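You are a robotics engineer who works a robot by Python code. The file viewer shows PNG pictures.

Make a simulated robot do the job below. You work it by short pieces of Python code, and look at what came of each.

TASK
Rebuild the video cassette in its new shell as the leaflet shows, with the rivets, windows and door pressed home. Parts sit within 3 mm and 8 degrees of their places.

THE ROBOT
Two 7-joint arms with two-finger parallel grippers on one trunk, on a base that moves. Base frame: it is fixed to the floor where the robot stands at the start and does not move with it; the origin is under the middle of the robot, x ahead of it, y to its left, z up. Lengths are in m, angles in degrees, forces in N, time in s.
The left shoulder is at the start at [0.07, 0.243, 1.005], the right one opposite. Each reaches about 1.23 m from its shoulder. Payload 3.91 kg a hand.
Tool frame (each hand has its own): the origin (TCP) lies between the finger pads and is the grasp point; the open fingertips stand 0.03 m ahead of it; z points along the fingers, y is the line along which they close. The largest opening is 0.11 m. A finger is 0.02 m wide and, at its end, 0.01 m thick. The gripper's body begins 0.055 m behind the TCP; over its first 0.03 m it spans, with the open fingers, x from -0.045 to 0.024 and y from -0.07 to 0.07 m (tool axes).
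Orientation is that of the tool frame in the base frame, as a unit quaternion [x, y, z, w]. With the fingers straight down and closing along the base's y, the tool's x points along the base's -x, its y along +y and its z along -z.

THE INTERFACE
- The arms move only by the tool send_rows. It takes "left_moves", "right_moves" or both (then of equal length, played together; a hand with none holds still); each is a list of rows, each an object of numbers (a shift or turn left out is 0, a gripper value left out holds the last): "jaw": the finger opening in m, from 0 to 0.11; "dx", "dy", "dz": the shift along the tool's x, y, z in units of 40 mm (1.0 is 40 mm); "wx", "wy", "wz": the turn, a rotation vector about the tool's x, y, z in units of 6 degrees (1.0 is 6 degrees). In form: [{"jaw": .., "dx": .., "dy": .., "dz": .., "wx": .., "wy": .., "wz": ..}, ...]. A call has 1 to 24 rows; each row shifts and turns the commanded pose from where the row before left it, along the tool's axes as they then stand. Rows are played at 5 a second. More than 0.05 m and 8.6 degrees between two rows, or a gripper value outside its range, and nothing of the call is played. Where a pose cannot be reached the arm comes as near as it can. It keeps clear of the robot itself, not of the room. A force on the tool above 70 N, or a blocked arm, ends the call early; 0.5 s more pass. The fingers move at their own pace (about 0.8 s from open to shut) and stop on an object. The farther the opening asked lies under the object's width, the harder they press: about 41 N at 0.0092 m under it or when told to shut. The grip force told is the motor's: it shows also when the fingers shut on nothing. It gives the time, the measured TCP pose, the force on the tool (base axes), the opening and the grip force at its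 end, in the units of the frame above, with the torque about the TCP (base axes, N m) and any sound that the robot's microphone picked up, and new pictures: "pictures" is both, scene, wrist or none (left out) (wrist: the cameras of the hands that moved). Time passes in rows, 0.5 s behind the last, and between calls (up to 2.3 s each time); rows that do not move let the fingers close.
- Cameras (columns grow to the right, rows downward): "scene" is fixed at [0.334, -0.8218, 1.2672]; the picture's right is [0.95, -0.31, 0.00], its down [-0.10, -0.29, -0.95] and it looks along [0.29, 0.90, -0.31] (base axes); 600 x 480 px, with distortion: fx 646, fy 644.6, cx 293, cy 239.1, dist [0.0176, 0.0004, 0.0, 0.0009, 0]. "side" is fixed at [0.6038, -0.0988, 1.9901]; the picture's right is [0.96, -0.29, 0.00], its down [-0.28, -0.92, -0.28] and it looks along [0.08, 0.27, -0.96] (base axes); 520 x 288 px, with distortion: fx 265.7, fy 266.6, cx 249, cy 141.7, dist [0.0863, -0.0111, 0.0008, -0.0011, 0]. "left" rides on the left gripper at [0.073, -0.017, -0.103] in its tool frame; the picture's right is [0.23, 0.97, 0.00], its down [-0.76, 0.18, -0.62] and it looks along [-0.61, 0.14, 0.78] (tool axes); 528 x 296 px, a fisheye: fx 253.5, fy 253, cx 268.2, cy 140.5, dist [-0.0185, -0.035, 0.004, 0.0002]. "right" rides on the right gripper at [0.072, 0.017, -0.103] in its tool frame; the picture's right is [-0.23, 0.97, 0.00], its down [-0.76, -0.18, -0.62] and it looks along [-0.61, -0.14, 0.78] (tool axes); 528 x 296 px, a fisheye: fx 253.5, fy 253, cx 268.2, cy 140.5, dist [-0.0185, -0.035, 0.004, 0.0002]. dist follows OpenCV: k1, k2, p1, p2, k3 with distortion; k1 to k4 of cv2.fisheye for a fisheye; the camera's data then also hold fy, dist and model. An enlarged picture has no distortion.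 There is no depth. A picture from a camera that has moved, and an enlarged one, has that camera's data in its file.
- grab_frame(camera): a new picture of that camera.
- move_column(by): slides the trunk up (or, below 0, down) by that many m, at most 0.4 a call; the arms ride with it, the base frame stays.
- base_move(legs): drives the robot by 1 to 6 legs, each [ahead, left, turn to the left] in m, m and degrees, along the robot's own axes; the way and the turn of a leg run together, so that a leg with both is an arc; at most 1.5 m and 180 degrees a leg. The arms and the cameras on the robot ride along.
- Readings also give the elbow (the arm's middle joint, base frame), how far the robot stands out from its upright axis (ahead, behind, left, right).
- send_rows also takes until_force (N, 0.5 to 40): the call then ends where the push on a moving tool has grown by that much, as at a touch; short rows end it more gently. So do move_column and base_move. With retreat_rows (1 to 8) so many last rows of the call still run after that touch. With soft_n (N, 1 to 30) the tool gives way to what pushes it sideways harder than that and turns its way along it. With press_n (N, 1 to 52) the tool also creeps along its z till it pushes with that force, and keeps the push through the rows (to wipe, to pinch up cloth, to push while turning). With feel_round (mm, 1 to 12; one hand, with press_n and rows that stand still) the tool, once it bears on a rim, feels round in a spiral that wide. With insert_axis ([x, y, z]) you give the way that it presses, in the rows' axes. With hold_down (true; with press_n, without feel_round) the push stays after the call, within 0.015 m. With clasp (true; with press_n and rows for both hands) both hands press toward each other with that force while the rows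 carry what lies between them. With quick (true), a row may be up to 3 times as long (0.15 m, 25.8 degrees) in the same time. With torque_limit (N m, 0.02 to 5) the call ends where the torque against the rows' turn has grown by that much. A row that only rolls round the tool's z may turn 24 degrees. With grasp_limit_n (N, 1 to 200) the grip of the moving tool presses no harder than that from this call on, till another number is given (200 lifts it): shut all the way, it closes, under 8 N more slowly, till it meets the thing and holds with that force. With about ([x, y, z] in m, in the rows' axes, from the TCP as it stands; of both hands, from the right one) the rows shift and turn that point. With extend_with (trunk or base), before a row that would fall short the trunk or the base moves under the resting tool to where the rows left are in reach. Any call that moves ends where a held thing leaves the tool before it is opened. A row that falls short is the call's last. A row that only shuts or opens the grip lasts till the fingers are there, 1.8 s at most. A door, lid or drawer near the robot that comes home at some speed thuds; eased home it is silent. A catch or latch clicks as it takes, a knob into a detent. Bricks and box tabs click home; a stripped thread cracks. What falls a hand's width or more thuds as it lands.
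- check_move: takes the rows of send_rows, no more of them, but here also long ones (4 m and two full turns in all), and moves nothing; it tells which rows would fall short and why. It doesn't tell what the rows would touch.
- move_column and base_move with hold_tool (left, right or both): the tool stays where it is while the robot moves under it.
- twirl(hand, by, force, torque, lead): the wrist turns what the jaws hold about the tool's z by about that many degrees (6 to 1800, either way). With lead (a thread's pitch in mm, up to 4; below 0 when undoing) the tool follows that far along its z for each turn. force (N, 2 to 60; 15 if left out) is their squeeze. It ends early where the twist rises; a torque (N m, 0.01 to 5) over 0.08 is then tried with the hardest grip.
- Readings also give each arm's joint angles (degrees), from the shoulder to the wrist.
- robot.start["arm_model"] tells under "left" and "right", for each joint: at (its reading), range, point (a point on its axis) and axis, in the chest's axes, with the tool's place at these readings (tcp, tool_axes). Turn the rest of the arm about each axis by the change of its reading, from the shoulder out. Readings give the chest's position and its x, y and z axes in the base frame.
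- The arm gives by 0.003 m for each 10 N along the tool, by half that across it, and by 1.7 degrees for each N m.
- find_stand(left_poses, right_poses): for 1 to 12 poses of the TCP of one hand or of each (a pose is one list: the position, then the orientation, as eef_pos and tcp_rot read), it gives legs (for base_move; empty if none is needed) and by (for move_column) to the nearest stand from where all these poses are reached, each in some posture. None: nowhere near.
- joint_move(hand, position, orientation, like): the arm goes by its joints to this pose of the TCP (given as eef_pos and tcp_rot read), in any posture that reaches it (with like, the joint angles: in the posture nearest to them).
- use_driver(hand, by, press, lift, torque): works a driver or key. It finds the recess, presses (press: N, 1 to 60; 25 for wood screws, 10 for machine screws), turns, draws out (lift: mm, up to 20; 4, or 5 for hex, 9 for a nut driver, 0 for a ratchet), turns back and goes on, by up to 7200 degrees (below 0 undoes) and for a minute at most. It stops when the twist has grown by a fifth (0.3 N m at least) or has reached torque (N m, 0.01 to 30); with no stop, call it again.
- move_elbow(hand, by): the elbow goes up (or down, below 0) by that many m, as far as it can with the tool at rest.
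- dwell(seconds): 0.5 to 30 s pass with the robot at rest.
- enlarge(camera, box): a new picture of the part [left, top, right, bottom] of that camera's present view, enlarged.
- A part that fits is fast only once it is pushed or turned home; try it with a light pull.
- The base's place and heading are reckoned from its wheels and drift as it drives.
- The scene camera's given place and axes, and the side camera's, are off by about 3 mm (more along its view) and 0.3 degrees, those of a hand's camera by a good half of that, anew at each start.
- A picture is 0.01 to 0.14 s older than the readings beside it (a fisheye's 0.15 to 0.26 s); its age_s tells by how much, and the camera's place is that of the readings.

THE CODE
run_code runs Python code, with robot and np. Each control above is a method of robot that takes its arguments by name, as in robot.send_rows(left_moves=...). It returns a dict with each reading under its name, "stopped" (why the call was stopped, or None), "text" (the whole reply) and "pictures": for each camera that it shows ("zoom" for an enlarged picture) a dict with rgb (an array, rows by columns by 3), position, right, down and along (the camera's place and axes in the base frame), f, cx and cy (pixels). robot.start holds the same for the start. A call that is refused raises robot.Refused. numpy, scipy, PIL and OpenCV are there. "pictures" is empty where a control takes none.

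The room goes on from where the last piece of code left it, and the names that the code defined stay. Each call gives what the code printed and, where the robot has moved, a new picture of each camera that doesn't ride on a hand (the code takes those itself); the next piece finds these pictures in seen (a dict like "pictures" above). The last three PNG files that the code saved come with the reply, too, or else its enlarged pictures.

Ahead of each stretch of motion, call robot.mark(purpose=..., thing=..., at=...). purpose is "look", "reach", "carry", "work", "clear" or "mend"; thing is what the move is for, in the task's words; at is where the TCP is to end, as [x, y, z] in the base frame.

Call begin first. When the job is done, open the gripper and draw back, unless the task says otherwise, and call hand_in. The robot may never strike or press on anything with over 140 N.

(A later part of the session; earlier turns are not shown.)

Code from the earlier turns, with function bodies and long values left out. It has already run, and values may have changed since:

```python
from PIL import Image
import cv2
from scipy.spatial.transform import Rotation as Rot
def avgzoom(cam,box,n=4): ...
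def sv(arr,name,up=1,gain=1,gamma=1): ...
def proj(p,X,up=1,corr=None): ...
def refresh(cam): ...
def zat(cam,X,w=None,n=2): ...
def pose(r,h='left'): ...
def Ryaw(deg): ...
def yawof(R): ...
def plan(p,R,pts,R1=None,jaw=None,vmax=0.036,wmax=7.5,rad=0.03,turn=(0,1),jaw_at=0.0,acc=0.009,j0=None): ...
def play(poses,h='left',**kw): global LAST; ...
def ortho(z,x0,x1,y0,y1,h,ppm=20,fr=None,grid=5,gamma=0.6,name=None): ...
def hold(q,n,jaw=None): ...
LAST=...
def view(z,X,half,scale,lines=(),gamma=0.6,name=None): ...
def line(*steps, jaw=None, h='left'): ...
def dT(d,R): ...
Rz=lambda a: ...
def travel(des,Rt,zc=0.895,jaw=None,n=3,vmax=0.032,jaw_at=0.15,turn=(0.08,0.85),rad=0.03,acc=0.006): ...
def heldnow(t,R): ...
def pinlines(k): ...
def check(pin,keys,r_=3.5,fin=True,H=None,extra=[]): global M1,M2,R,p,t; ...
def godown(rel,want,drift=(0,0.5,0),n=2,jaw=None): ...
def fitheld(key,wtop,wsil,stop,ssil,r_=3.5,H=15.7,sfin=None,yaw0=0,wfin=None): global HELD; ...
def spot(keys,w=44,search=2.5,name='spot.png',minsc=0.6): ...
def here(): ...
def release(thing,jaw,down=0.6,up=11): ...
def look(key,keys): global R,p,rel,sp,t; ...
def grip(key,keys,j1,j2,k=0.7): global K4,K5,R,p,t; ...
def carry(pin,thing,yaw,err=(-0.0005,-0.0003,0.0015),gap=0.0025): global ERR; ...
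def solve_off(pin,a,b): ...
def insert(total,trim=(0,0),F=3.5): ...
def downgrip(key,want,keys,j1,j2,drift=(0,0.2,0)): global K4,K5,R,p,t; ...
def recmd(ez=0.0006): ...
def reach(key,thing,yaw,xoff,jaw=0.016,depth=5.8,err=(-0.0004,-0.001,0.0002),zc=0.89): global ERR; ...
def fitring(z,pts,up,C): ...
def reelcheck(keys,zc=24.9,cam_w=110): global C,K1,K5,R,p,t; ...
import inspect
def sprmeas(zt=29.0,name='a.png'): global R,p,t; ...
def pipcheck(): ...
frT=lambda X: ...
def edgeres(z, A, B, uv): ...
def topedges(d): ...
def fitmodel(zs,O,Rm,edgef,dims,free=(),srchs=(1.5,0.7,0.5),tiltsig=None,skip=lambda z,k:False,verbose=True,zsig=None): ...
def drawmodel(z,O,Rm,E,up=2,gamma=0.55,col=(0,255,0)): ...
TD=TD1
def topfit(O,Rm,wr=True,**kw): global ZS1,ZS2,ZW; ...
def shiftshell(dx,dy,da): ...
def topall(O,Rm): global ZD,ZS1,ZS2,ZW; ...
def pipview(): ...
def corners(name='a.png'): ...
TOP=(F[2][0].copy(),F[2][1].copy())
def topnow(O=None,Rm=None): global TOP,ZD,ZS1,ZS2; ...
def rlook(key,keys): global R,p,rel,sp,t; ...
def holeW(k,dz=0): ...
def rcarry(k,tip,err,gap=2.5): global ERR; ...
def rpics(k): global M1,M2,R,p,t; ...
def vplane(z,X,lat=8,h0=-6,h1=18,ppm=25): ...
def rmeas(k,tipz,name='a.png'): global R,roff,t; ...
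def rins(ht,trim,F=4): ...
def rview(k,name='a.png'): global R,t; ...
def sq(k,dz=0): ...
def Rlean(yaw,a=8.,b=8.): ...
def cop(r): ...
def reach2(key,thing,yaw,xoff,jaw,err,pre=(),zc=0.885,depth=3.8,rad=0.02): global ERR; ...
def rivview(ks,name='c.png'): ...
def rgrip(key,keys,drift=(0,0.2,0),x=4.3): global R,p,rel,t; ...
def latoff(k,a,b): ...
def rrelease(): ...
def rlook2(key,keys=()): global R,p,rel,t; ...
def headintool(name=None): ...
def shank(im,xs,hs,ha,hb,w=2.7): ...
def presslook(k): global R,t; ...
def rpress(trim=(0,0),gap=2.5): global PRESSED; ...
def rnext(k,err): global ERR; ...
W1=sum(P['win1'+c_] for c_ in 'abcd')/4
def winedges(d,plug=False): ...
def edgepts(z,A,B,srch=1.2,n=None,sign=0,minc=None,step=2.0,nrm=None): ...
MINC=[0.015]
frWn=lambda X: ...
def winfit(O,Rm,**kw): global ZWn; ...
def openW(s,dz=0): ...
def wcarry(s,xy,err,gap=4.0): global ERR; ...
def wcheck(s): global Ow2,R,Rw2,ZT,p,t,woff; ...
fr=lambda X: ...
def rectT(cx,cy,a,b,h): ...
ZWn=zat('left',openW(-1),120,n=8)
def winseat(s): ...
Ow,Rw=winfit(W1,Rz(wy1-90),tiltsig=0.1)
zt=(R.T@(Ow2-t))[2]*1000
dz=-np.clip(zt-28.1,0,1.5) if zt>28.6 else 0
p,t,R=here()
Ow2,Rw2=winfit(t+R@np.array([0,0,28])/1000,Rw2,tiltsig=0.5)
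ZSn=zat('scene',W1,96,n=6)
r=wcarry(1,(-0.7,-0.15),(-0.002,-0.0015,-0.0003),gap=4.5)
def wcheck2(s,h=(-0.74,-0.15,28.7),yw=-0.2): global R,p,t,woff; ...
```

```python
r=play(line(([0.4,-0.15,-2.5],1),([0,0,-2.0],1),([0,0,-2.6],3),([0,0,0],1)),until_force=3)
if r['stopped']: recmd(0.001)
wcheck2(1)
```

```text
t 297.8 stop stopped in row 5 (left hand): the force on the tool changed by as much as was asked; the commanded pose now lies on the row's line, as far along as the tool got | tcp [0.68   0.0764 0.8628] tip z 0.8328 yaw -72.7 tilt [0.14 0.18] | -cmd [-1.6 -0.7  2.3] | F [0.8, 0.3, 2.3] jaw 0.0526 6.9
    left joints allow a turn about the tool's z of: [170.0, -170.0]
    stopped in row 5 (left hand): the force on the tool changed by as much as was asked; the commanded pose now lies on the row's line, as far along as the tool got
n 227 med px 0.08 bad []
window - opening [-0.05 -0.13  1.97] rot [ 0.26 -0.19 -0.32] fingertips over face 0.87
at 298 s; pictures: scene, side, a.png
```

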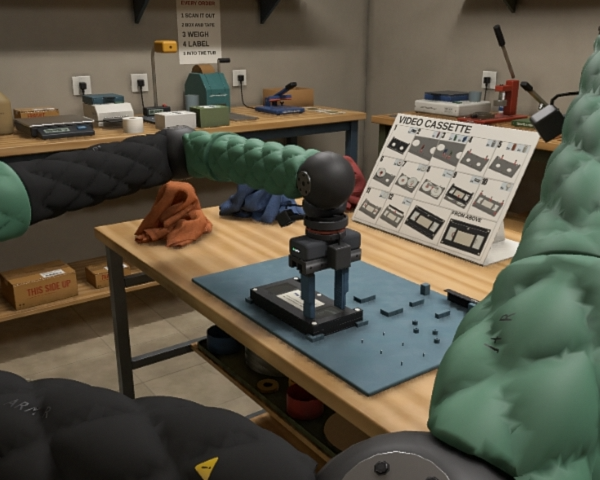

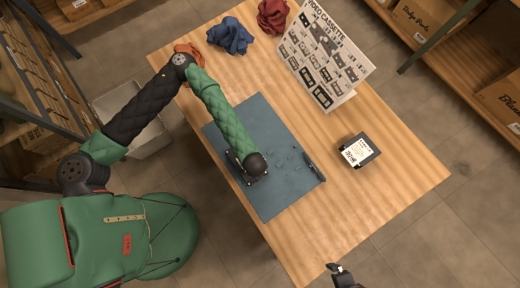

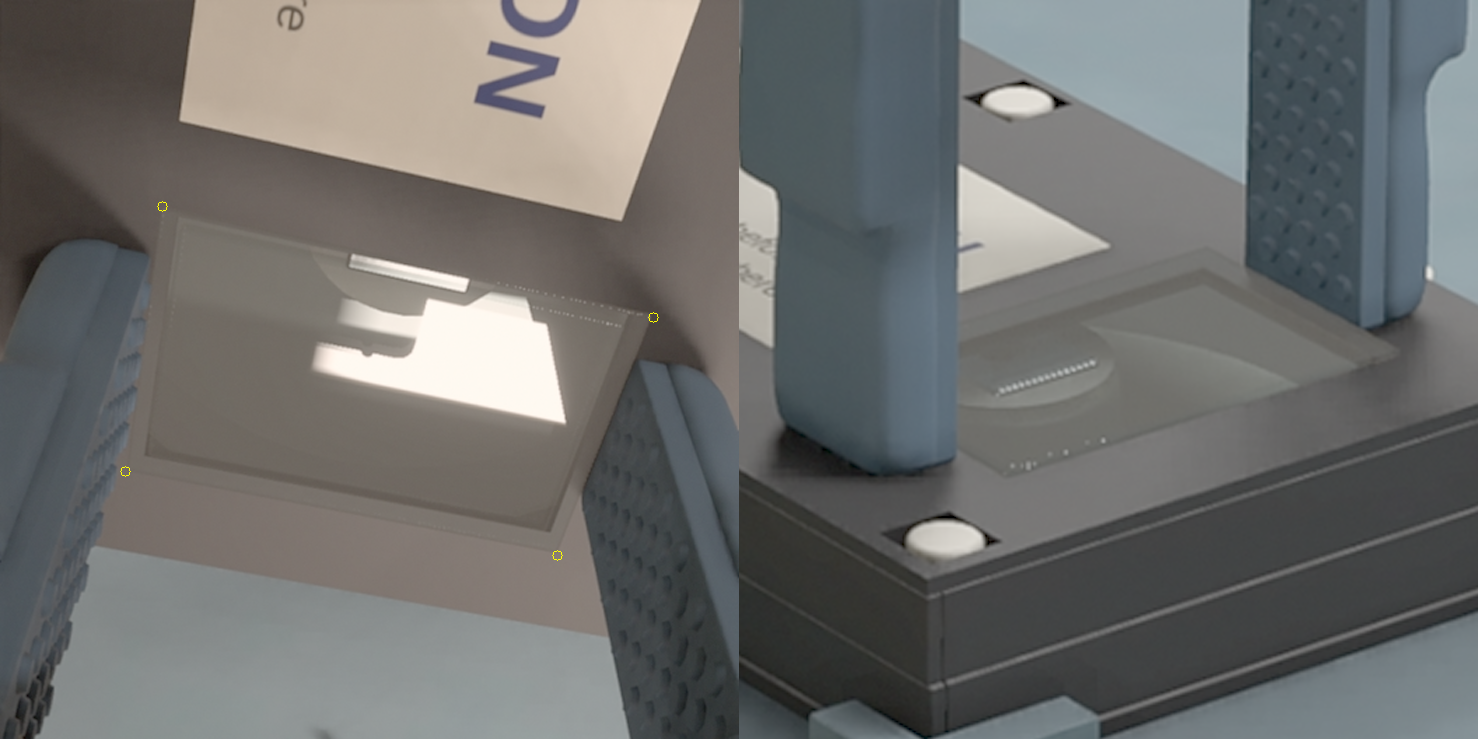

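```python
robot.mark(purpose='work',thing='window',at=list(pose(LAST)[0]+[0,0,0.0005]))
r=play(line(([0,0,0.8],1,0.058),([0,0,0.3],2,0.058),([0,0,4.5],2,0.058),([0,0,0],1,0.016)),grasp_limit_n=200)
refresh('scene'); refresh('side'); winseat(1)
```

```text
t 299.9 stop None | tcp [0.6789 0.077  0.8671] tip z 0.8371 yaw -72.6 tilt [0.46 0.23] | -cmd [-2.7 -0.1 -0.3] | F [0.7, -0.3, 0.2] jaw 0.0163 0.0
    left joints allow a turn about the tool's z of: [170.0, -170.0]
n 972 med px 0.15 bad [('s', 'wiL', 1.2), ('s', 'wnL', -2.2), ('s', 'wiL', 1.3)]
top S [-0.03  0.06 22.15] rot [ 0.02  0.   -0.21]
at 300 s; pictures: scene, side, a.png
```

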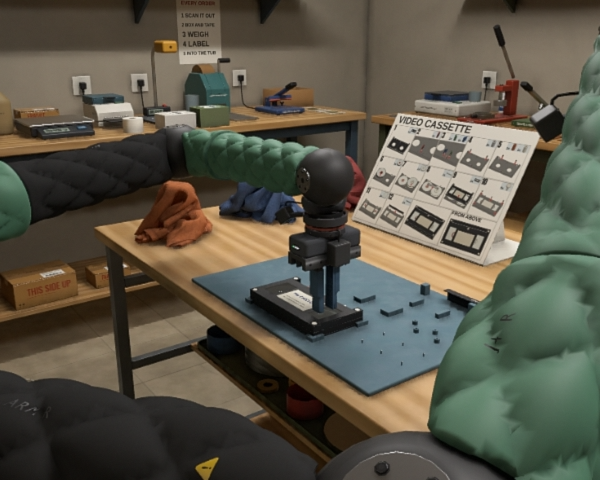

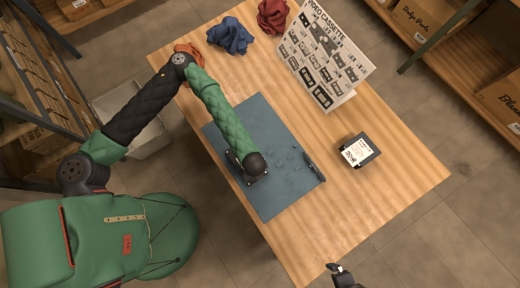

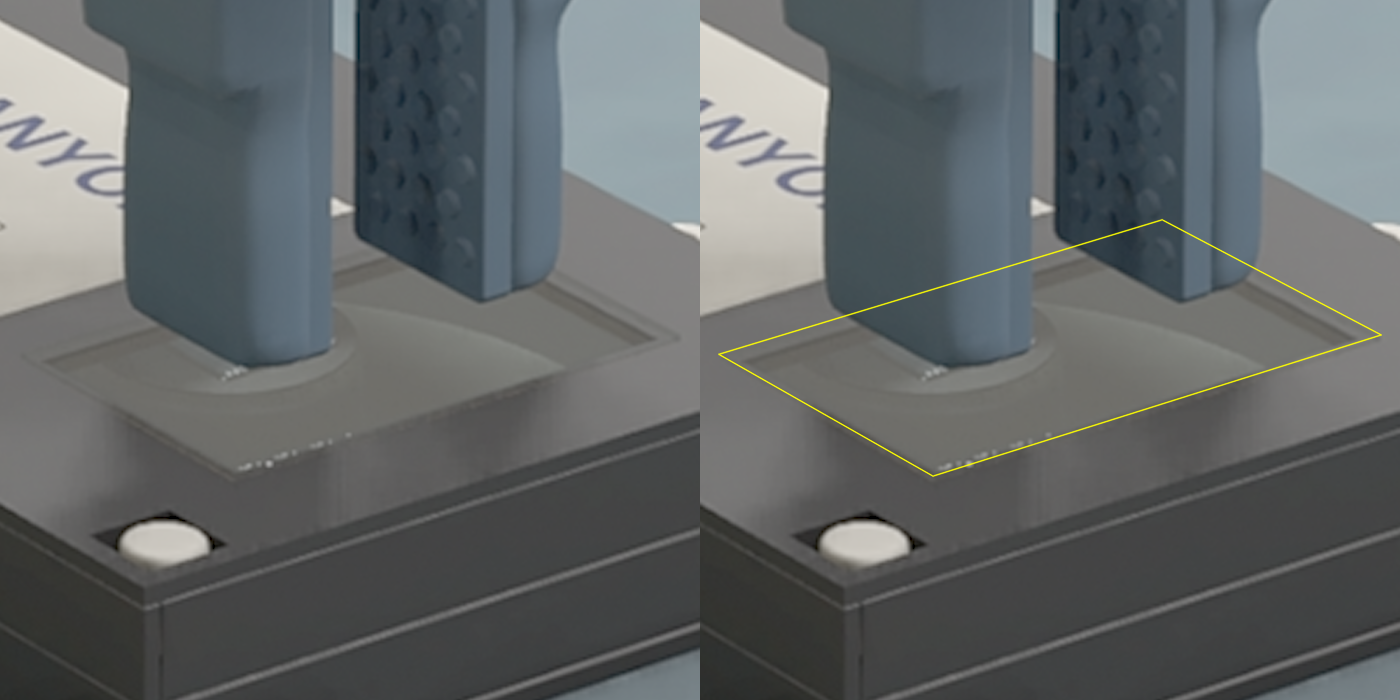

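```python
r=play(line(([0,0,-4],2),([0,0,-14],7)),until_force=28)
if r['stopped']: recmd(0.001)
PRESSED=not r['stopped']; ok='snap' in r['text']; print(ok)
refresh('scene'); refresh('side'); p,t,R=here()
DC=np.array([0.9443,0.031,0.830])
z=zat('scene',DC+[-0.01,0.04,-0.01],96,n=8); sv(z['rgb'],'a.png',2,gamma=0.45)
z=zat('side',DC,84,n=8); sv(z['rgb'],'b.png',2.4,gamma=0.5)
z=avgzoom('scene',[374,190,470,267],6); sv(z['rgb'],'c.png',2.3,gamma=0.7)
```

```text
t 302.4 stop stopped in row 9 (left hand): the force on the tool changed by as much as was asked; the commanded pose now lies on the row's line, as far along as the tool got | tcp [0.6795 0.0766 0.8643] tip z 0.8343 yaw -72.6 tilt [0.48 0.07] | -cmd [-2.1 -0.5 14.9] | F [1.5, -1.1, 3.3] jaw 0.0162 0.1
    left joints allow a turn about the tool's z of: [170.0, -170.0]
    heard: snap
    stopped in row 9 (left hand): the force on the tool changed by as much as was asked; the commanded pose now lies on the row's line, as far along as the tool got
True
at 303 s; pictures: scene, side, a.png, b.png, c.png
```

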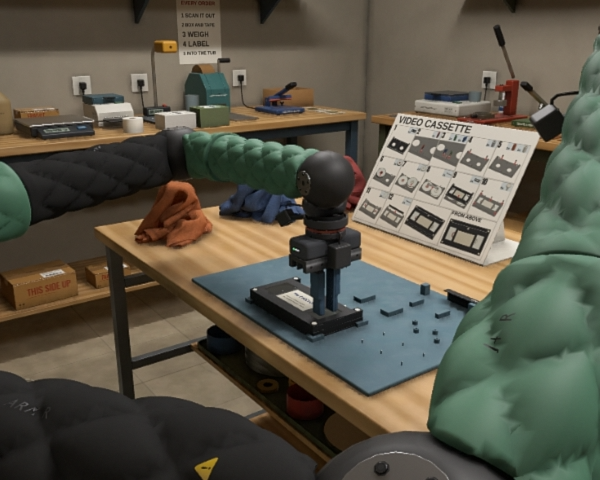

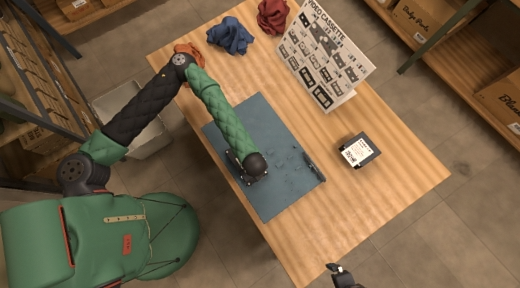

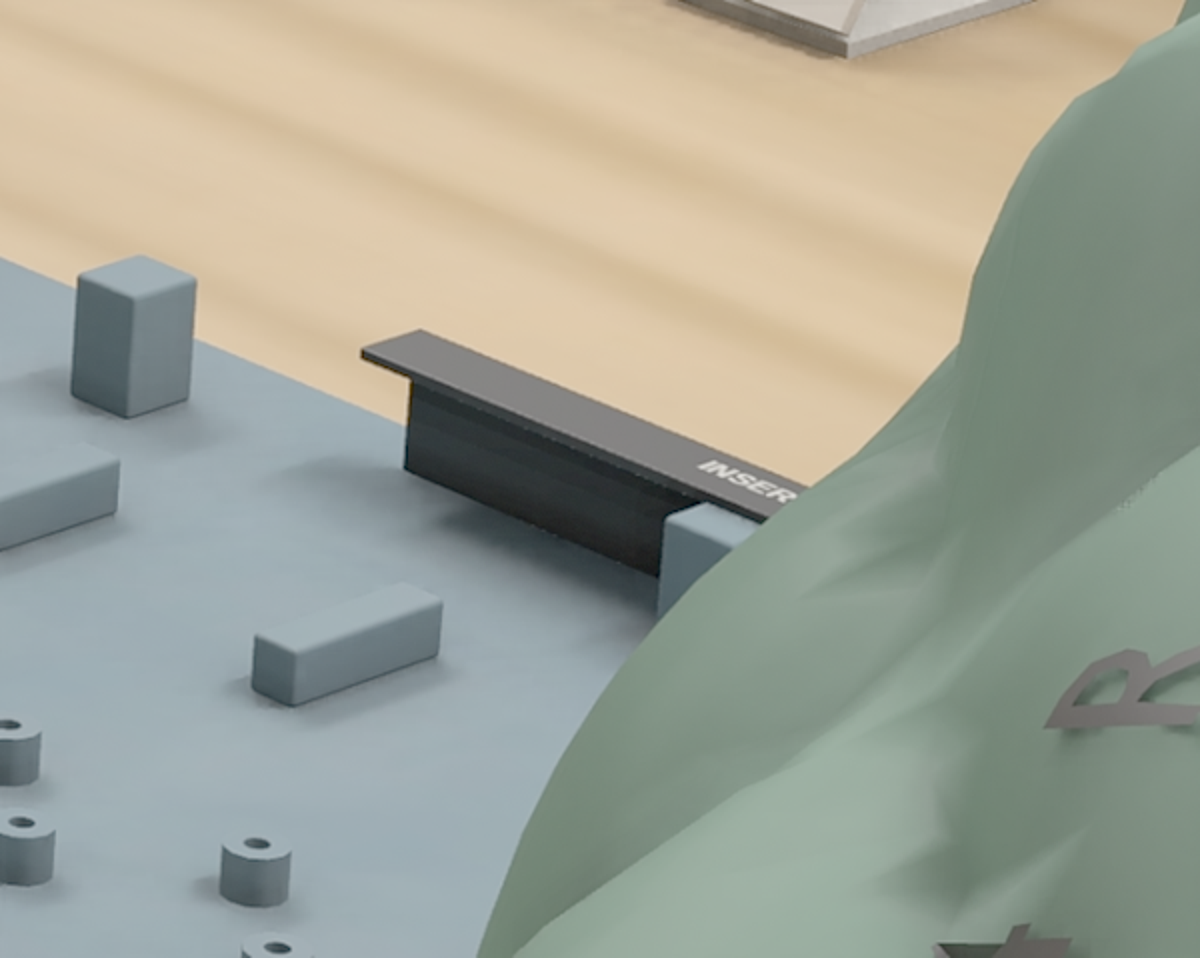

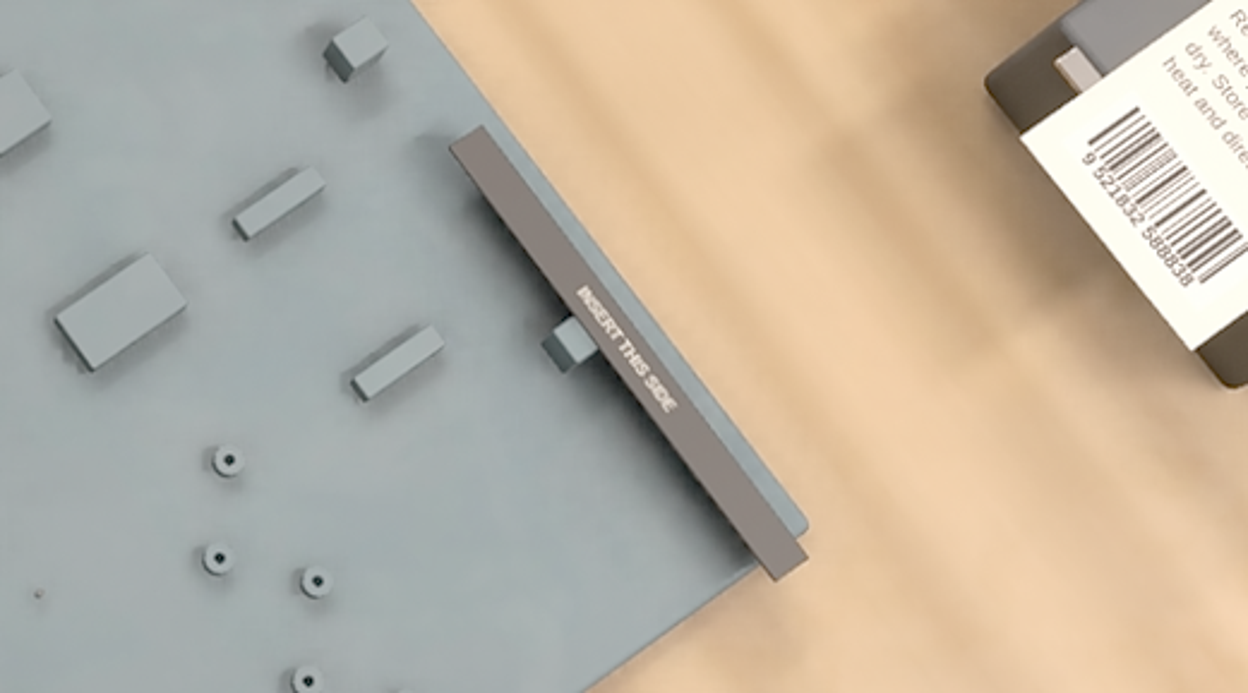

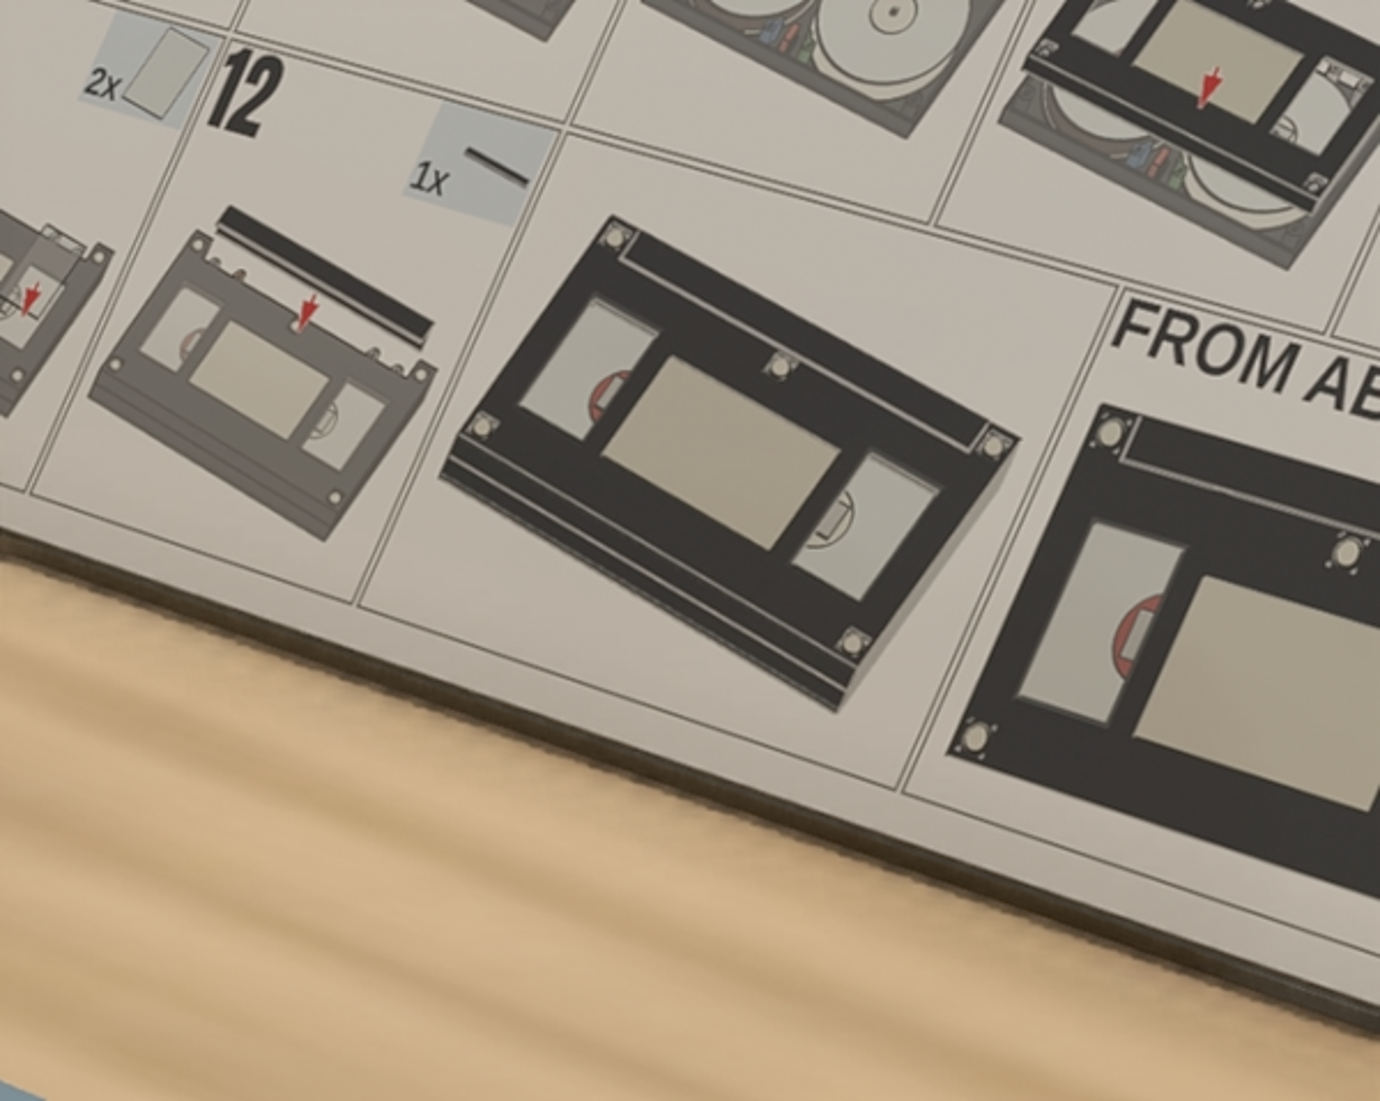

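```python
DD=dict(L=78.5,w=6.25,th=1.8,H=21.5,pt=2.0)
def dooredges(d):
    E={}
    def seg(k,a,b,nr,sg=0): E[k]=(np.array(a,float),np.array(b,float),np.array(nr,float),sg)
    L,w,th,H,pt=[d[k] for k in('L','w','th','H','pt')]
    seg('near',(-L+1,-w,0),(L-1,-w,0),(0,-1,0)); seg('far',(-L+1,w,0),(L-1,w,0),(0,1,0)); seg('left',(-L,-w+1,0),(-L,w-1,0),(-1,0,0)); seg('right',(L,-w+1,0),(L,w-1,0),(1,0,0))
    seg('s_under',(-L+1,-w,-th),(-L+8,-w,-th),(0,0,-1)); seg('s_lv',(-L,w-pt,-9),(-L,w-pt,-H+1),(-1,0,0)); seg('s_foot',(-L+1,w-pt,-H),(L-1,w-pt,-H),(0,0,-1))
    seg('s_rv',(L,w,-1),(L,w,-H+1),(0,1,0)); seg('s_rv2',(L,w-pt,-8),(L,w-pt,-H+1),(0,-1,0))
    return E
isscene=lambda z:z['cam']=='scene'
ZDs=zat('scene',DC+[-0.01,0.04,-0.01],96,n=10); ZDd=zat('side',DC,84,n=10)
MINC[0]=0.04
sk=lambda z,k:(k.startswith('s_') and not isscene(z)) or (isscene(z) and k in('right','s_rv','s_rv2'))
Od,Rd,DD1=fitmodel([ZDs,ZDd],DC,Rz(-72.9),dooredges,DD,free=list(DD),srchs=(2,1,0.6,0.5),skip=sk,tiltsig=np.array([6,0.1]))
print(Od,np.degrees(Rot.from_matrix(Rz(-72.9).T@Rd).as_rotvec()).round(2),{k:round(float(v),2) for k,v in DD1.items()})
Image.fromarray(drawmodel(ZDs,Od,Rd,dooredges(DD1),up=3,gamma=0.45)[400:1100,450:1350]).save('a.png')
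Image.fromarray(drawmodel(ZDd,Od,Rd,{k:v for k,v in dooredges(DD1).items() if k[:2]!='s_'},up=3.5)[100:950,550:1300]).save('b.png')
```

```text
Traceback (most recent call last):
  File "code164", line 14, in <module>
    Od,Rd,DD1=fitmodel([ZDs,ZDd],DC,Rz(-72.9),dooredges,DD,free=list(DD),srchs=(2,1,0.6,0.5),skip=sk,tiltsig=np.array([6,0.1]))
              ~~~~~~~~^^^^^^^^^^^^^^^^^^^^^^^^^^^^^^^^^^^^^^^^^^^^^^^^^^^^^^^^^^^^^^^^^^^^^^^^^^^^^^^^^^^^^^^^^^^^^^^^^^^^^^^^^
  File "code102", line 63, in fitmodel
    s=least_squares(f,np.r_[np.zeros(6),[dims[k] for k in free]]); rr=f(s.x,True); O,Rm,dims=mk(s.x)
  File "code102", line 59, in f
    if tiltsig: ex.append(np.degrees(Rot.from_matrix(R0.T@R_).as_rotvec()[:2])/tiltsig)
       ^^^^^^^
ValueError: The truth value of an array with more than one element is ambiguous. Use a.any() or a.all()
at 303 s; pictures: 2140_zoom.png, 2141_zoom.png, 2142_zoom.png
```

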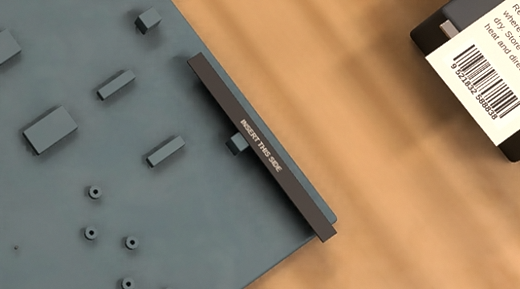

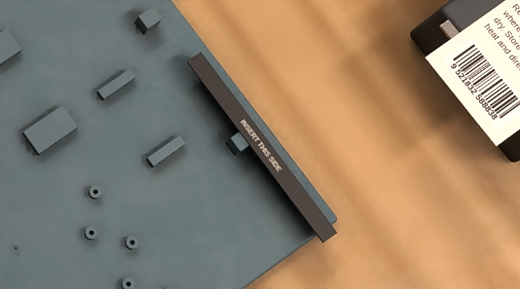

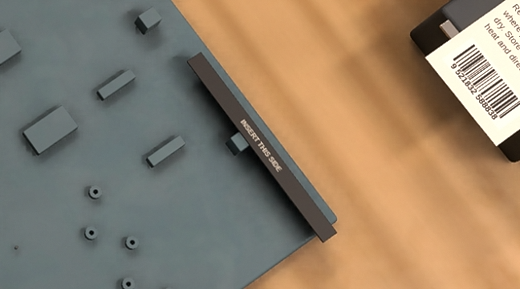

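```python
exec(inspect.getsource(fitmodel).replace('if tiltsig:','if tiltsig is not None:'))
Od,Rd,DD1=fitmodel([ZDs,ZDd],DC,Rz(-72.9),dooredges,DD,free=list(DD),srchs=(2,1,0.6,0.5),skip=sk,tiltsig=np.array([6,0.1]))
print(Od,np.degrees(Rot.from_matrix(Rz(-72.9).T@Rd).as_rotvec()).round(2),{k:round(float(v),2) for k,v in DD1.items()})
Image.fromarray(drawmodel(ZDs,Od,Rd,dooredges(DD1),up=3,gamma=0.45)[400:1100,450:1350]).save('a.png')
Image.fromarray(drawmodel(ZDd,Od,Rd,{k:v for k,v in dooredges(DD1).items() if k[:2]!='s_'},up=3.5)[100:950,550:1300]).save('b.png')
```

```text
n 276 med px 0.08 bad []
[0.9448 0.0307 0.8295] [ 0.05  0.02 -0.01] {'L': 79.67, 'w': 6.34, 'th': 1.75, 'H': 21.75, 'pt': 1.73}
at 303 s; pictures: a.png, b.png
```

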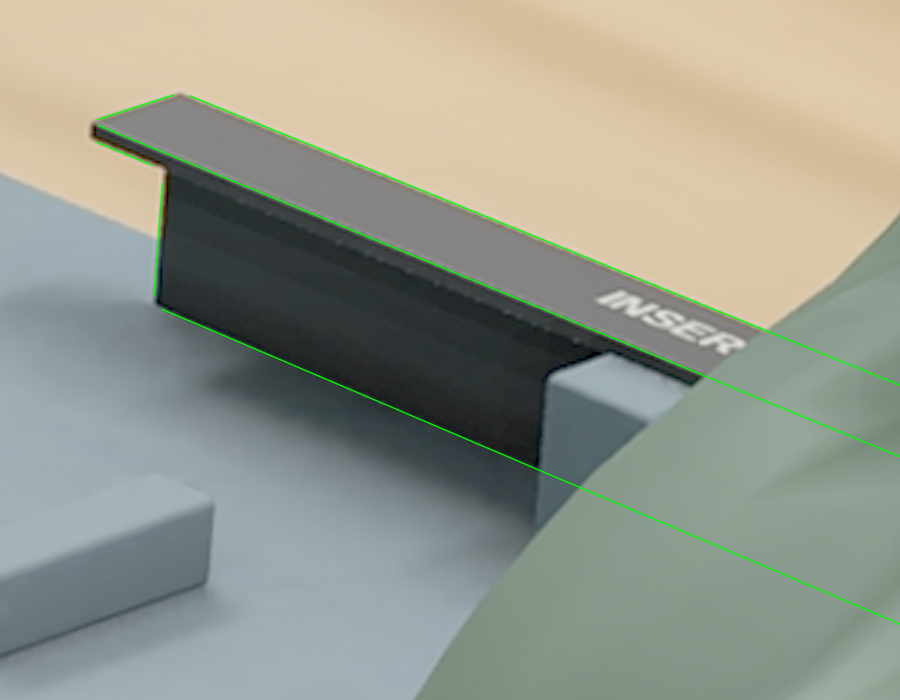

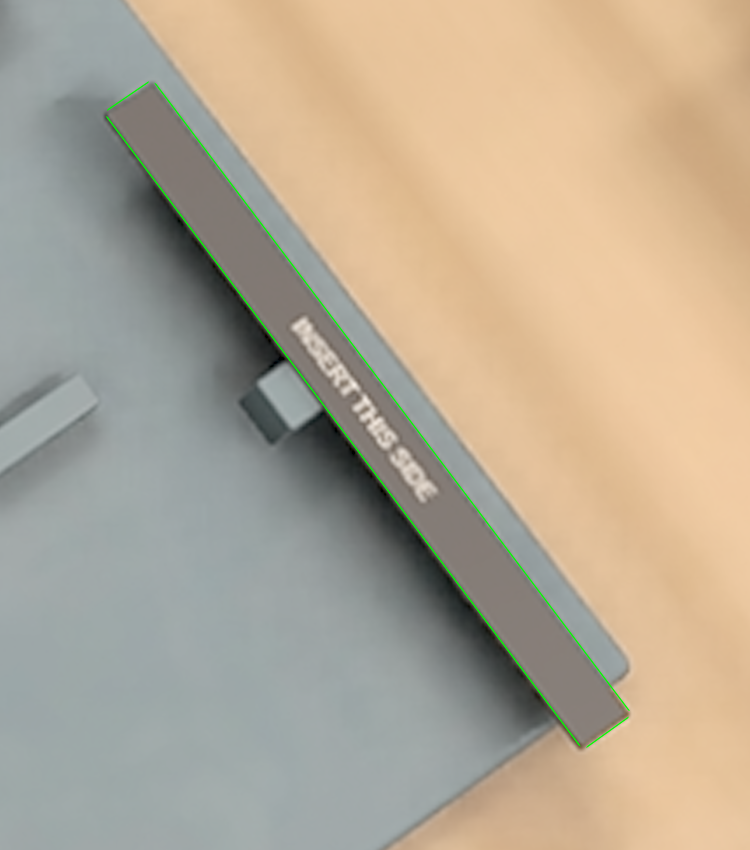

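```python
DD=dict(DD1)
dy=yawof(Rd@np.diag([-1,1,-1.])); print(dy)
ERR=np.array([-0.002,-0.001,0.001])
des=Od+Rd@np.array([0.0068,0,0])+[0,0,0.0298+0.005]; e=des-ERR
robot.mark(purpose='reach',thing='door',at=list(des-[0,0,0.008]))
ps=line(([0,0,3],1)); c0=ps[-1][0]
q=plan(c0,ps[-1][1],[[c0[0],c0[1],0.886],[e[0],e[1],0.886],e],Ryaw(dy),jaw=0.023,jaw_at=0.1,vmax=0.032,acc=0.006,rad=0.016,turn=(0.06,0.87))
r=play(ps+q+hold(q[-1],3))
p,t,R=here(); sv(p['rgb'],'b.png',2,gamma=0.6)
frD=lambda X:Od+np.array(X,float)@Rd.T/1000
ZA=zat('left',frD([-30,0,0]),130,n=3); ZB=zat('left',frD([20,0,0]),100,n=3)
a=ortho(ZA,-70,0,-20,20,0,ppm=16,fr=frD,grid=5); b=ortho(ZB,-20,50,-20,20,0,ppm=16,fr=frD,grid=5)
Image.fromarray(np.vstack([a,b])).save('a.png')
refresh('scene');refresh('side'); MINC[0]=0.06; topnow(); corners('c.png')
```

```text
-72.90679630113725
t 306.2 stop None | tcp [0.9484 0.0252 0.8638] tip z 0.8338 yaw -72.6 tilt [0.36 0.3 ] | -cmd [-0.4  0.   0.5] | F [0.4, 0.0, -0.2] jaw 0.0229 0.0
    left joints allow a turn about the tool's z of: [140.0, -190.0]
n 1115 med px 0.11 bad []
top S [-0.14 -0.23 22.14] rot [ 0.01 -0.01 -0.17]
at 306 s; pictures: scene, side, b.png, a.png, c.png
```

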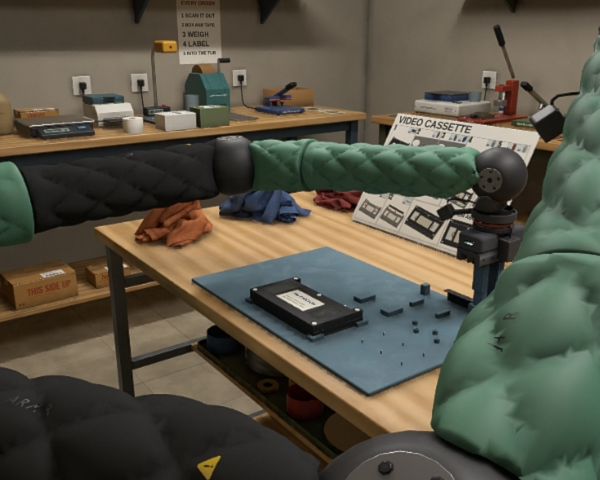

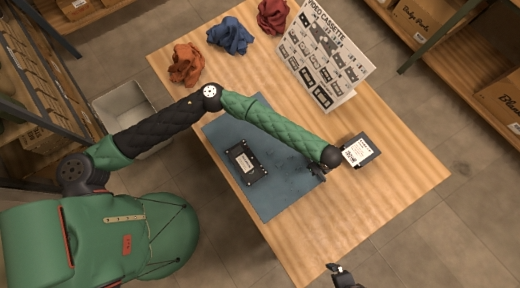

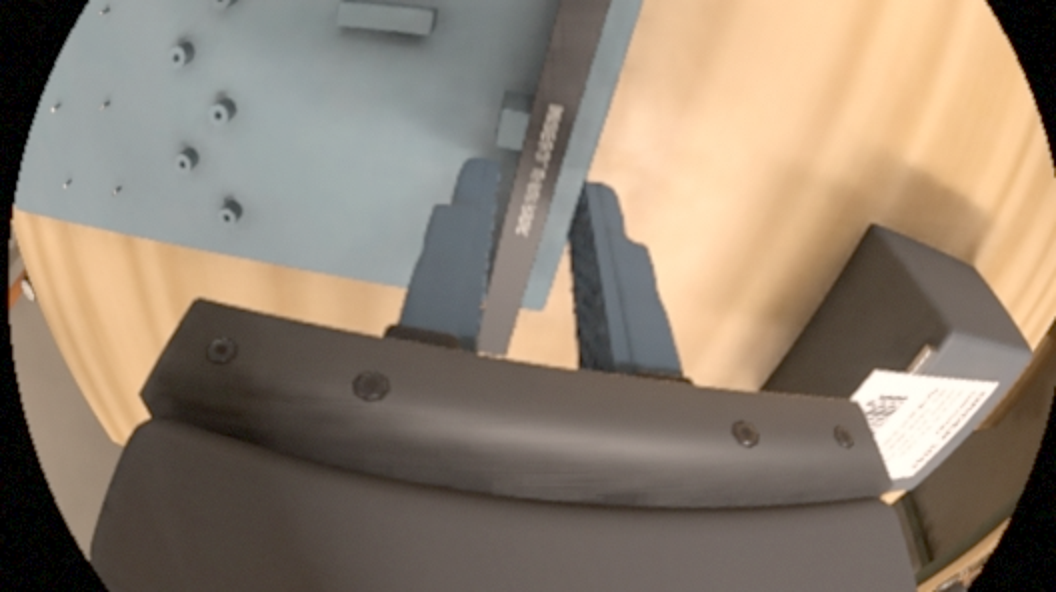

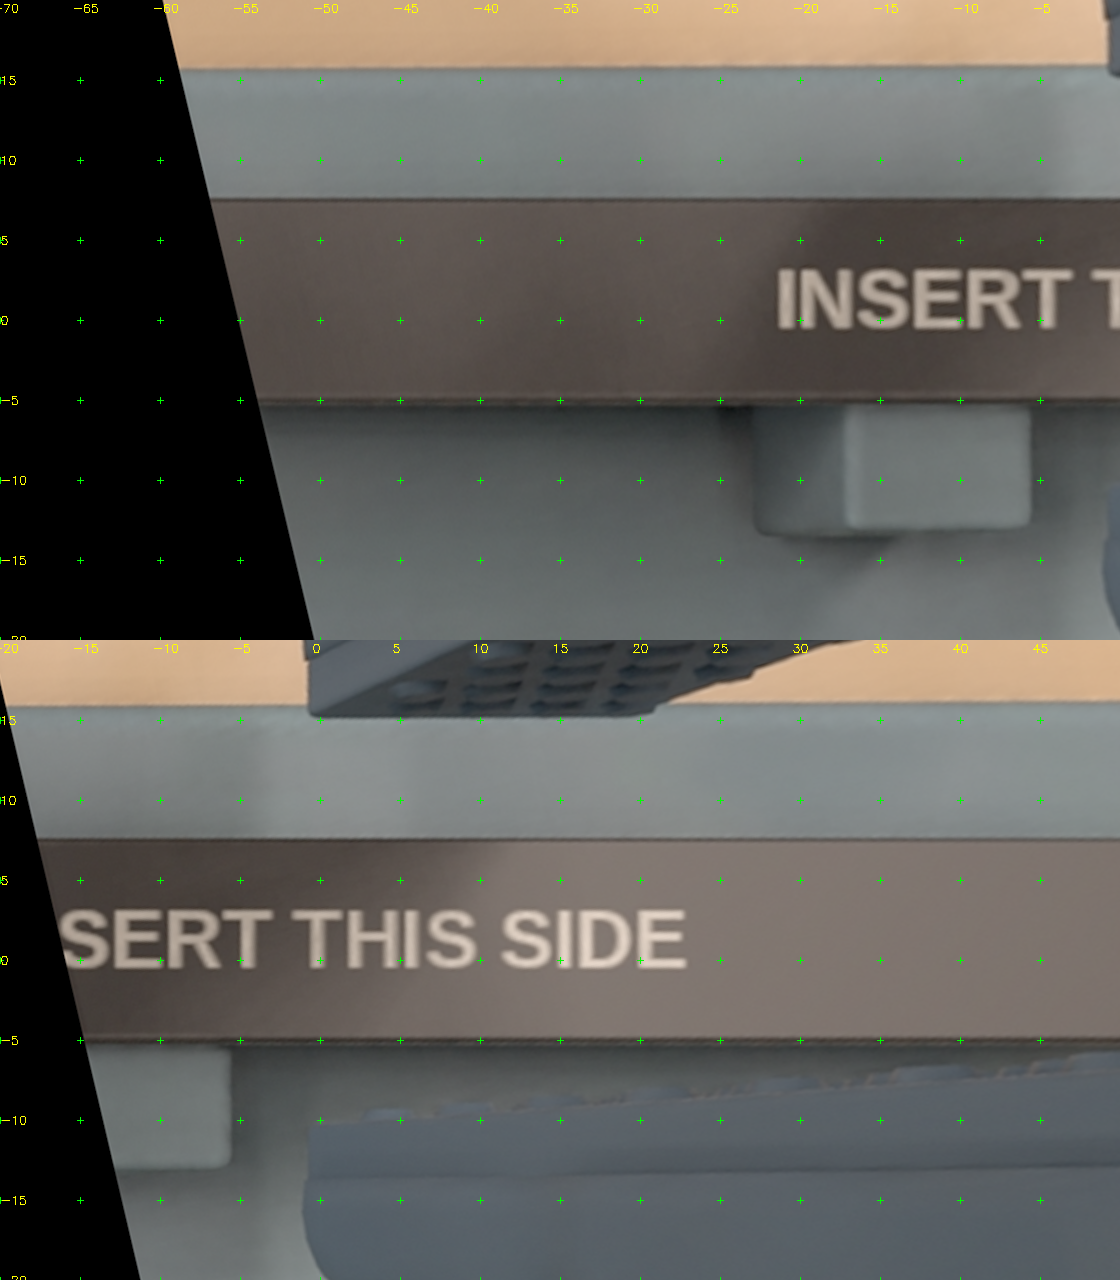

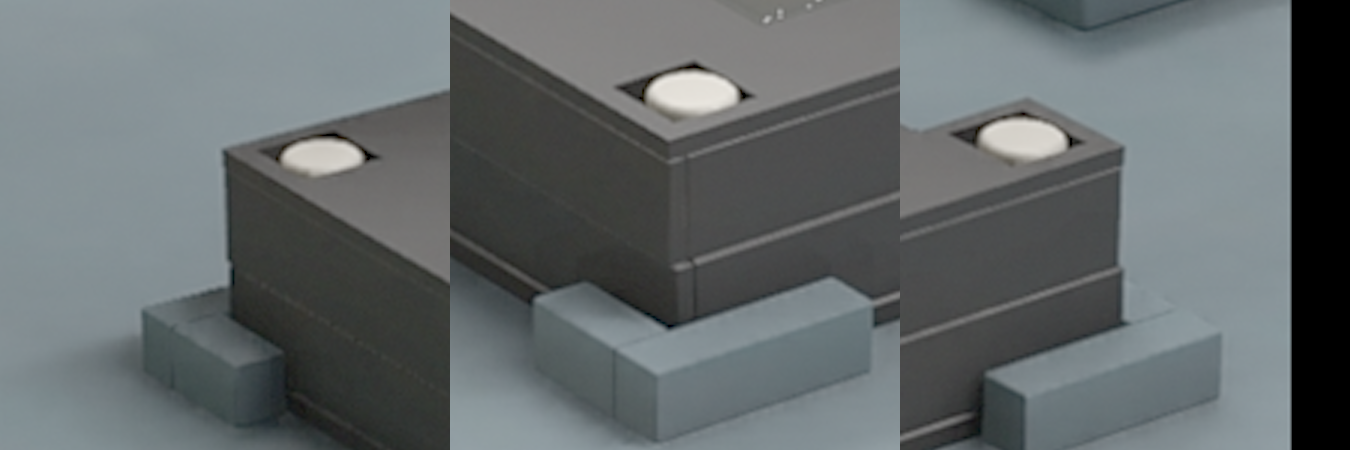

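```python
Odw=frD([0.75,1.3,0]); h_=R.T@(Odw-t)*1000; print(h_)
d=dT([-0.6,h_[1]*0.9,0],R); d[2]=0; dz=-(h_[2]-27.0)
r=play(line((d+[0,0,-1.5],1),([0,0,(dz+1.5)*0.75],2,0.019),([0,0,(dz+1.5)*0.25],1),([0,0,0],2)),until_force=3)
if r['stopped']: recmd(0.001)
p,t,R=here()
def doorw(O,Rm,name='a.png'):
    fr=lambda X:O+np.array(X,float)@Rm.T/1000
    ZA=zat('left',fr([-30,0,0]),130,n=3); ZB=zat('left',fr([20,0,0]),100,n=3)
    a=ortho(ZA,-60,10,-15,15,0,ppm=16,fr=fr,grid=5); b=ortho(ZB,-20,50,-15,15,0,ppm=16,fr=fr,grid=5)
    Image.fromarray(np.vstack([a,b])).save(name); return ZA,ZB
ZA,ZB=doorw(Od,Rd); print(R.T@(Od-t)*1000)
zs=zat('scene',Od+[0,0.02,0],96,n=6); sv(zs['rgb'],'b.png',1.5,gamma=0.5)
```

```text
[ 6.3093 -0.8343 34.052 ]
t 307.6 stop None | tcp [0.947  0.0227 0.8557] tip z 0.8257 yaw -73.2 tilt [0.27 0.37] | -cmd [-1.3 -1.7 -0.6] | F [0.0, 0.1, 1.2] jaw 0.0191 0.0
    left joints allow a turn about the tool's z of: [140.0, -190.0]
[ 8.486  -0.4965 26.7296]
at 308 s; pictures: scene, side, a.png, b.png
```

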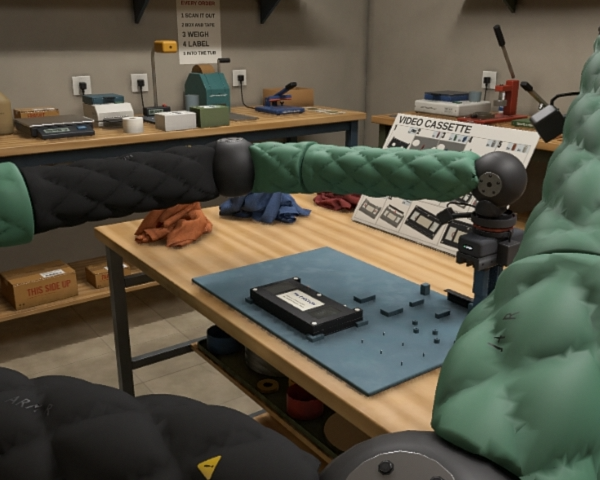

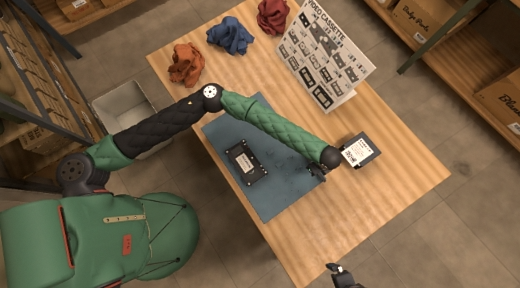

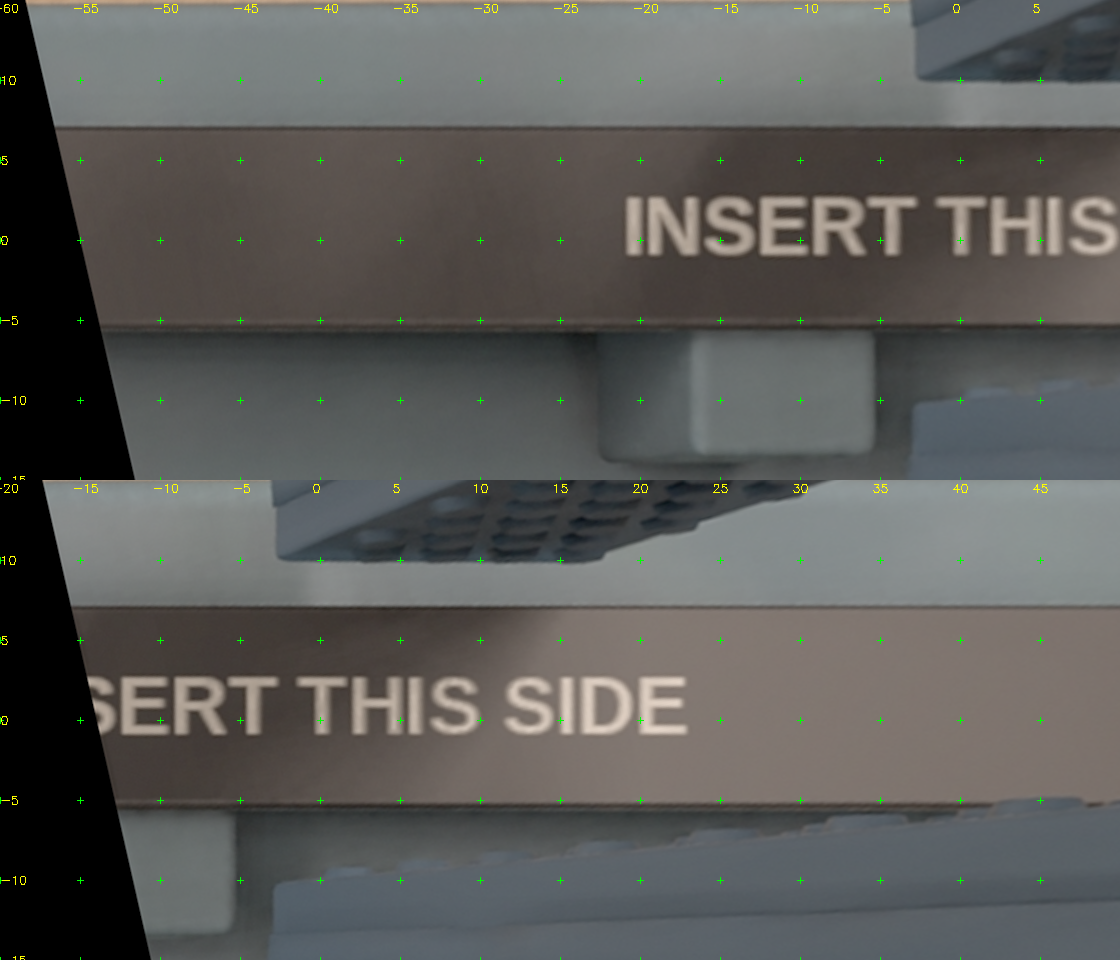

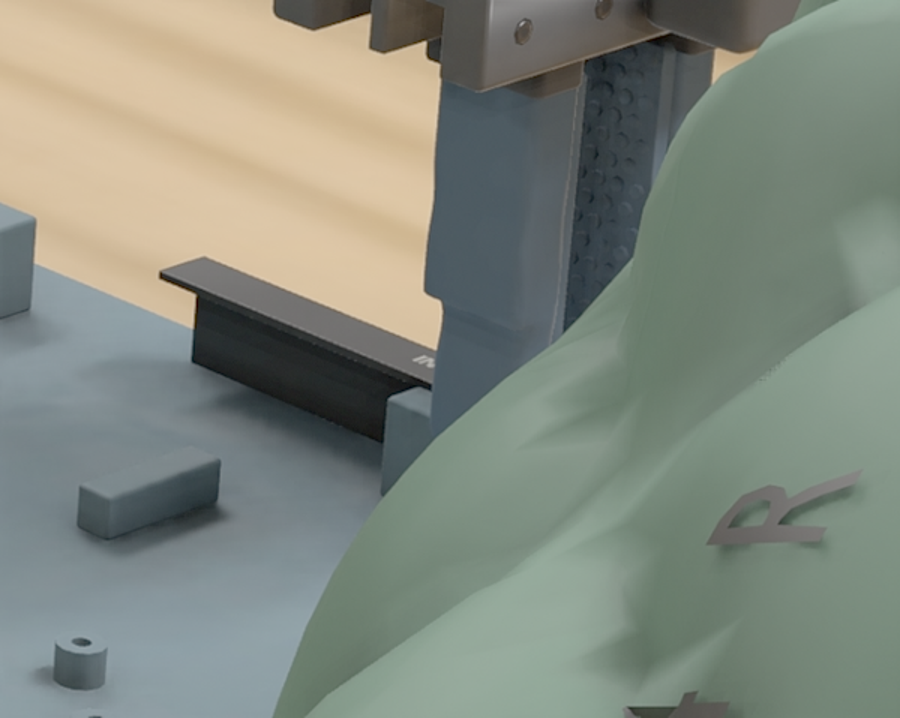

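```python
r=play(line(([0,0,0],2,0.004)),grasp_limit_n=15)
p,t,R=here(); ZA,ZB=doorw(Od,Rd); print(R.T@(Od-t)*1000)
zs=zat('scene',Od+[0,0.02,0],96,n=8); MINC[0]=0.04
Od2,Rd2,_=fitmodel([zs],Od,Rd,dooredges,DD,srchs=(1.5,0.8,0.5),skip=sk,tiltsig=np.array([6,0.5]),zsig=0.1)
print((Od2-Od)*1000,np.degrees(Rot.from_matrix(Rd.T@Rd2).as_rotvec()).round(2))
sv(zs['rgb'],'b.png',1.5,gamma=0.5)
```

```text
t 308.8 stop None | tcp [0.9475 0.023  0.856 ] tip z 0.8260 yaw -73.0 tilt [0.16 0.6 ] | -cmd [-0.8 -1.4 -0.3] | F [0.4, -0.7, 0.7] jaw 0.0121 14.0
    left joints allow a turn about the tool's z of: [140.0, -190.0]
[ 8.4412 -1.2683 26.3468]
n 107 med px 0.09 bad []
[0.5677 1.6799 0.0029] [-0.63 -0.11 -0.63]
at 309 s; pictures: scene, side, a.png, b.png
```

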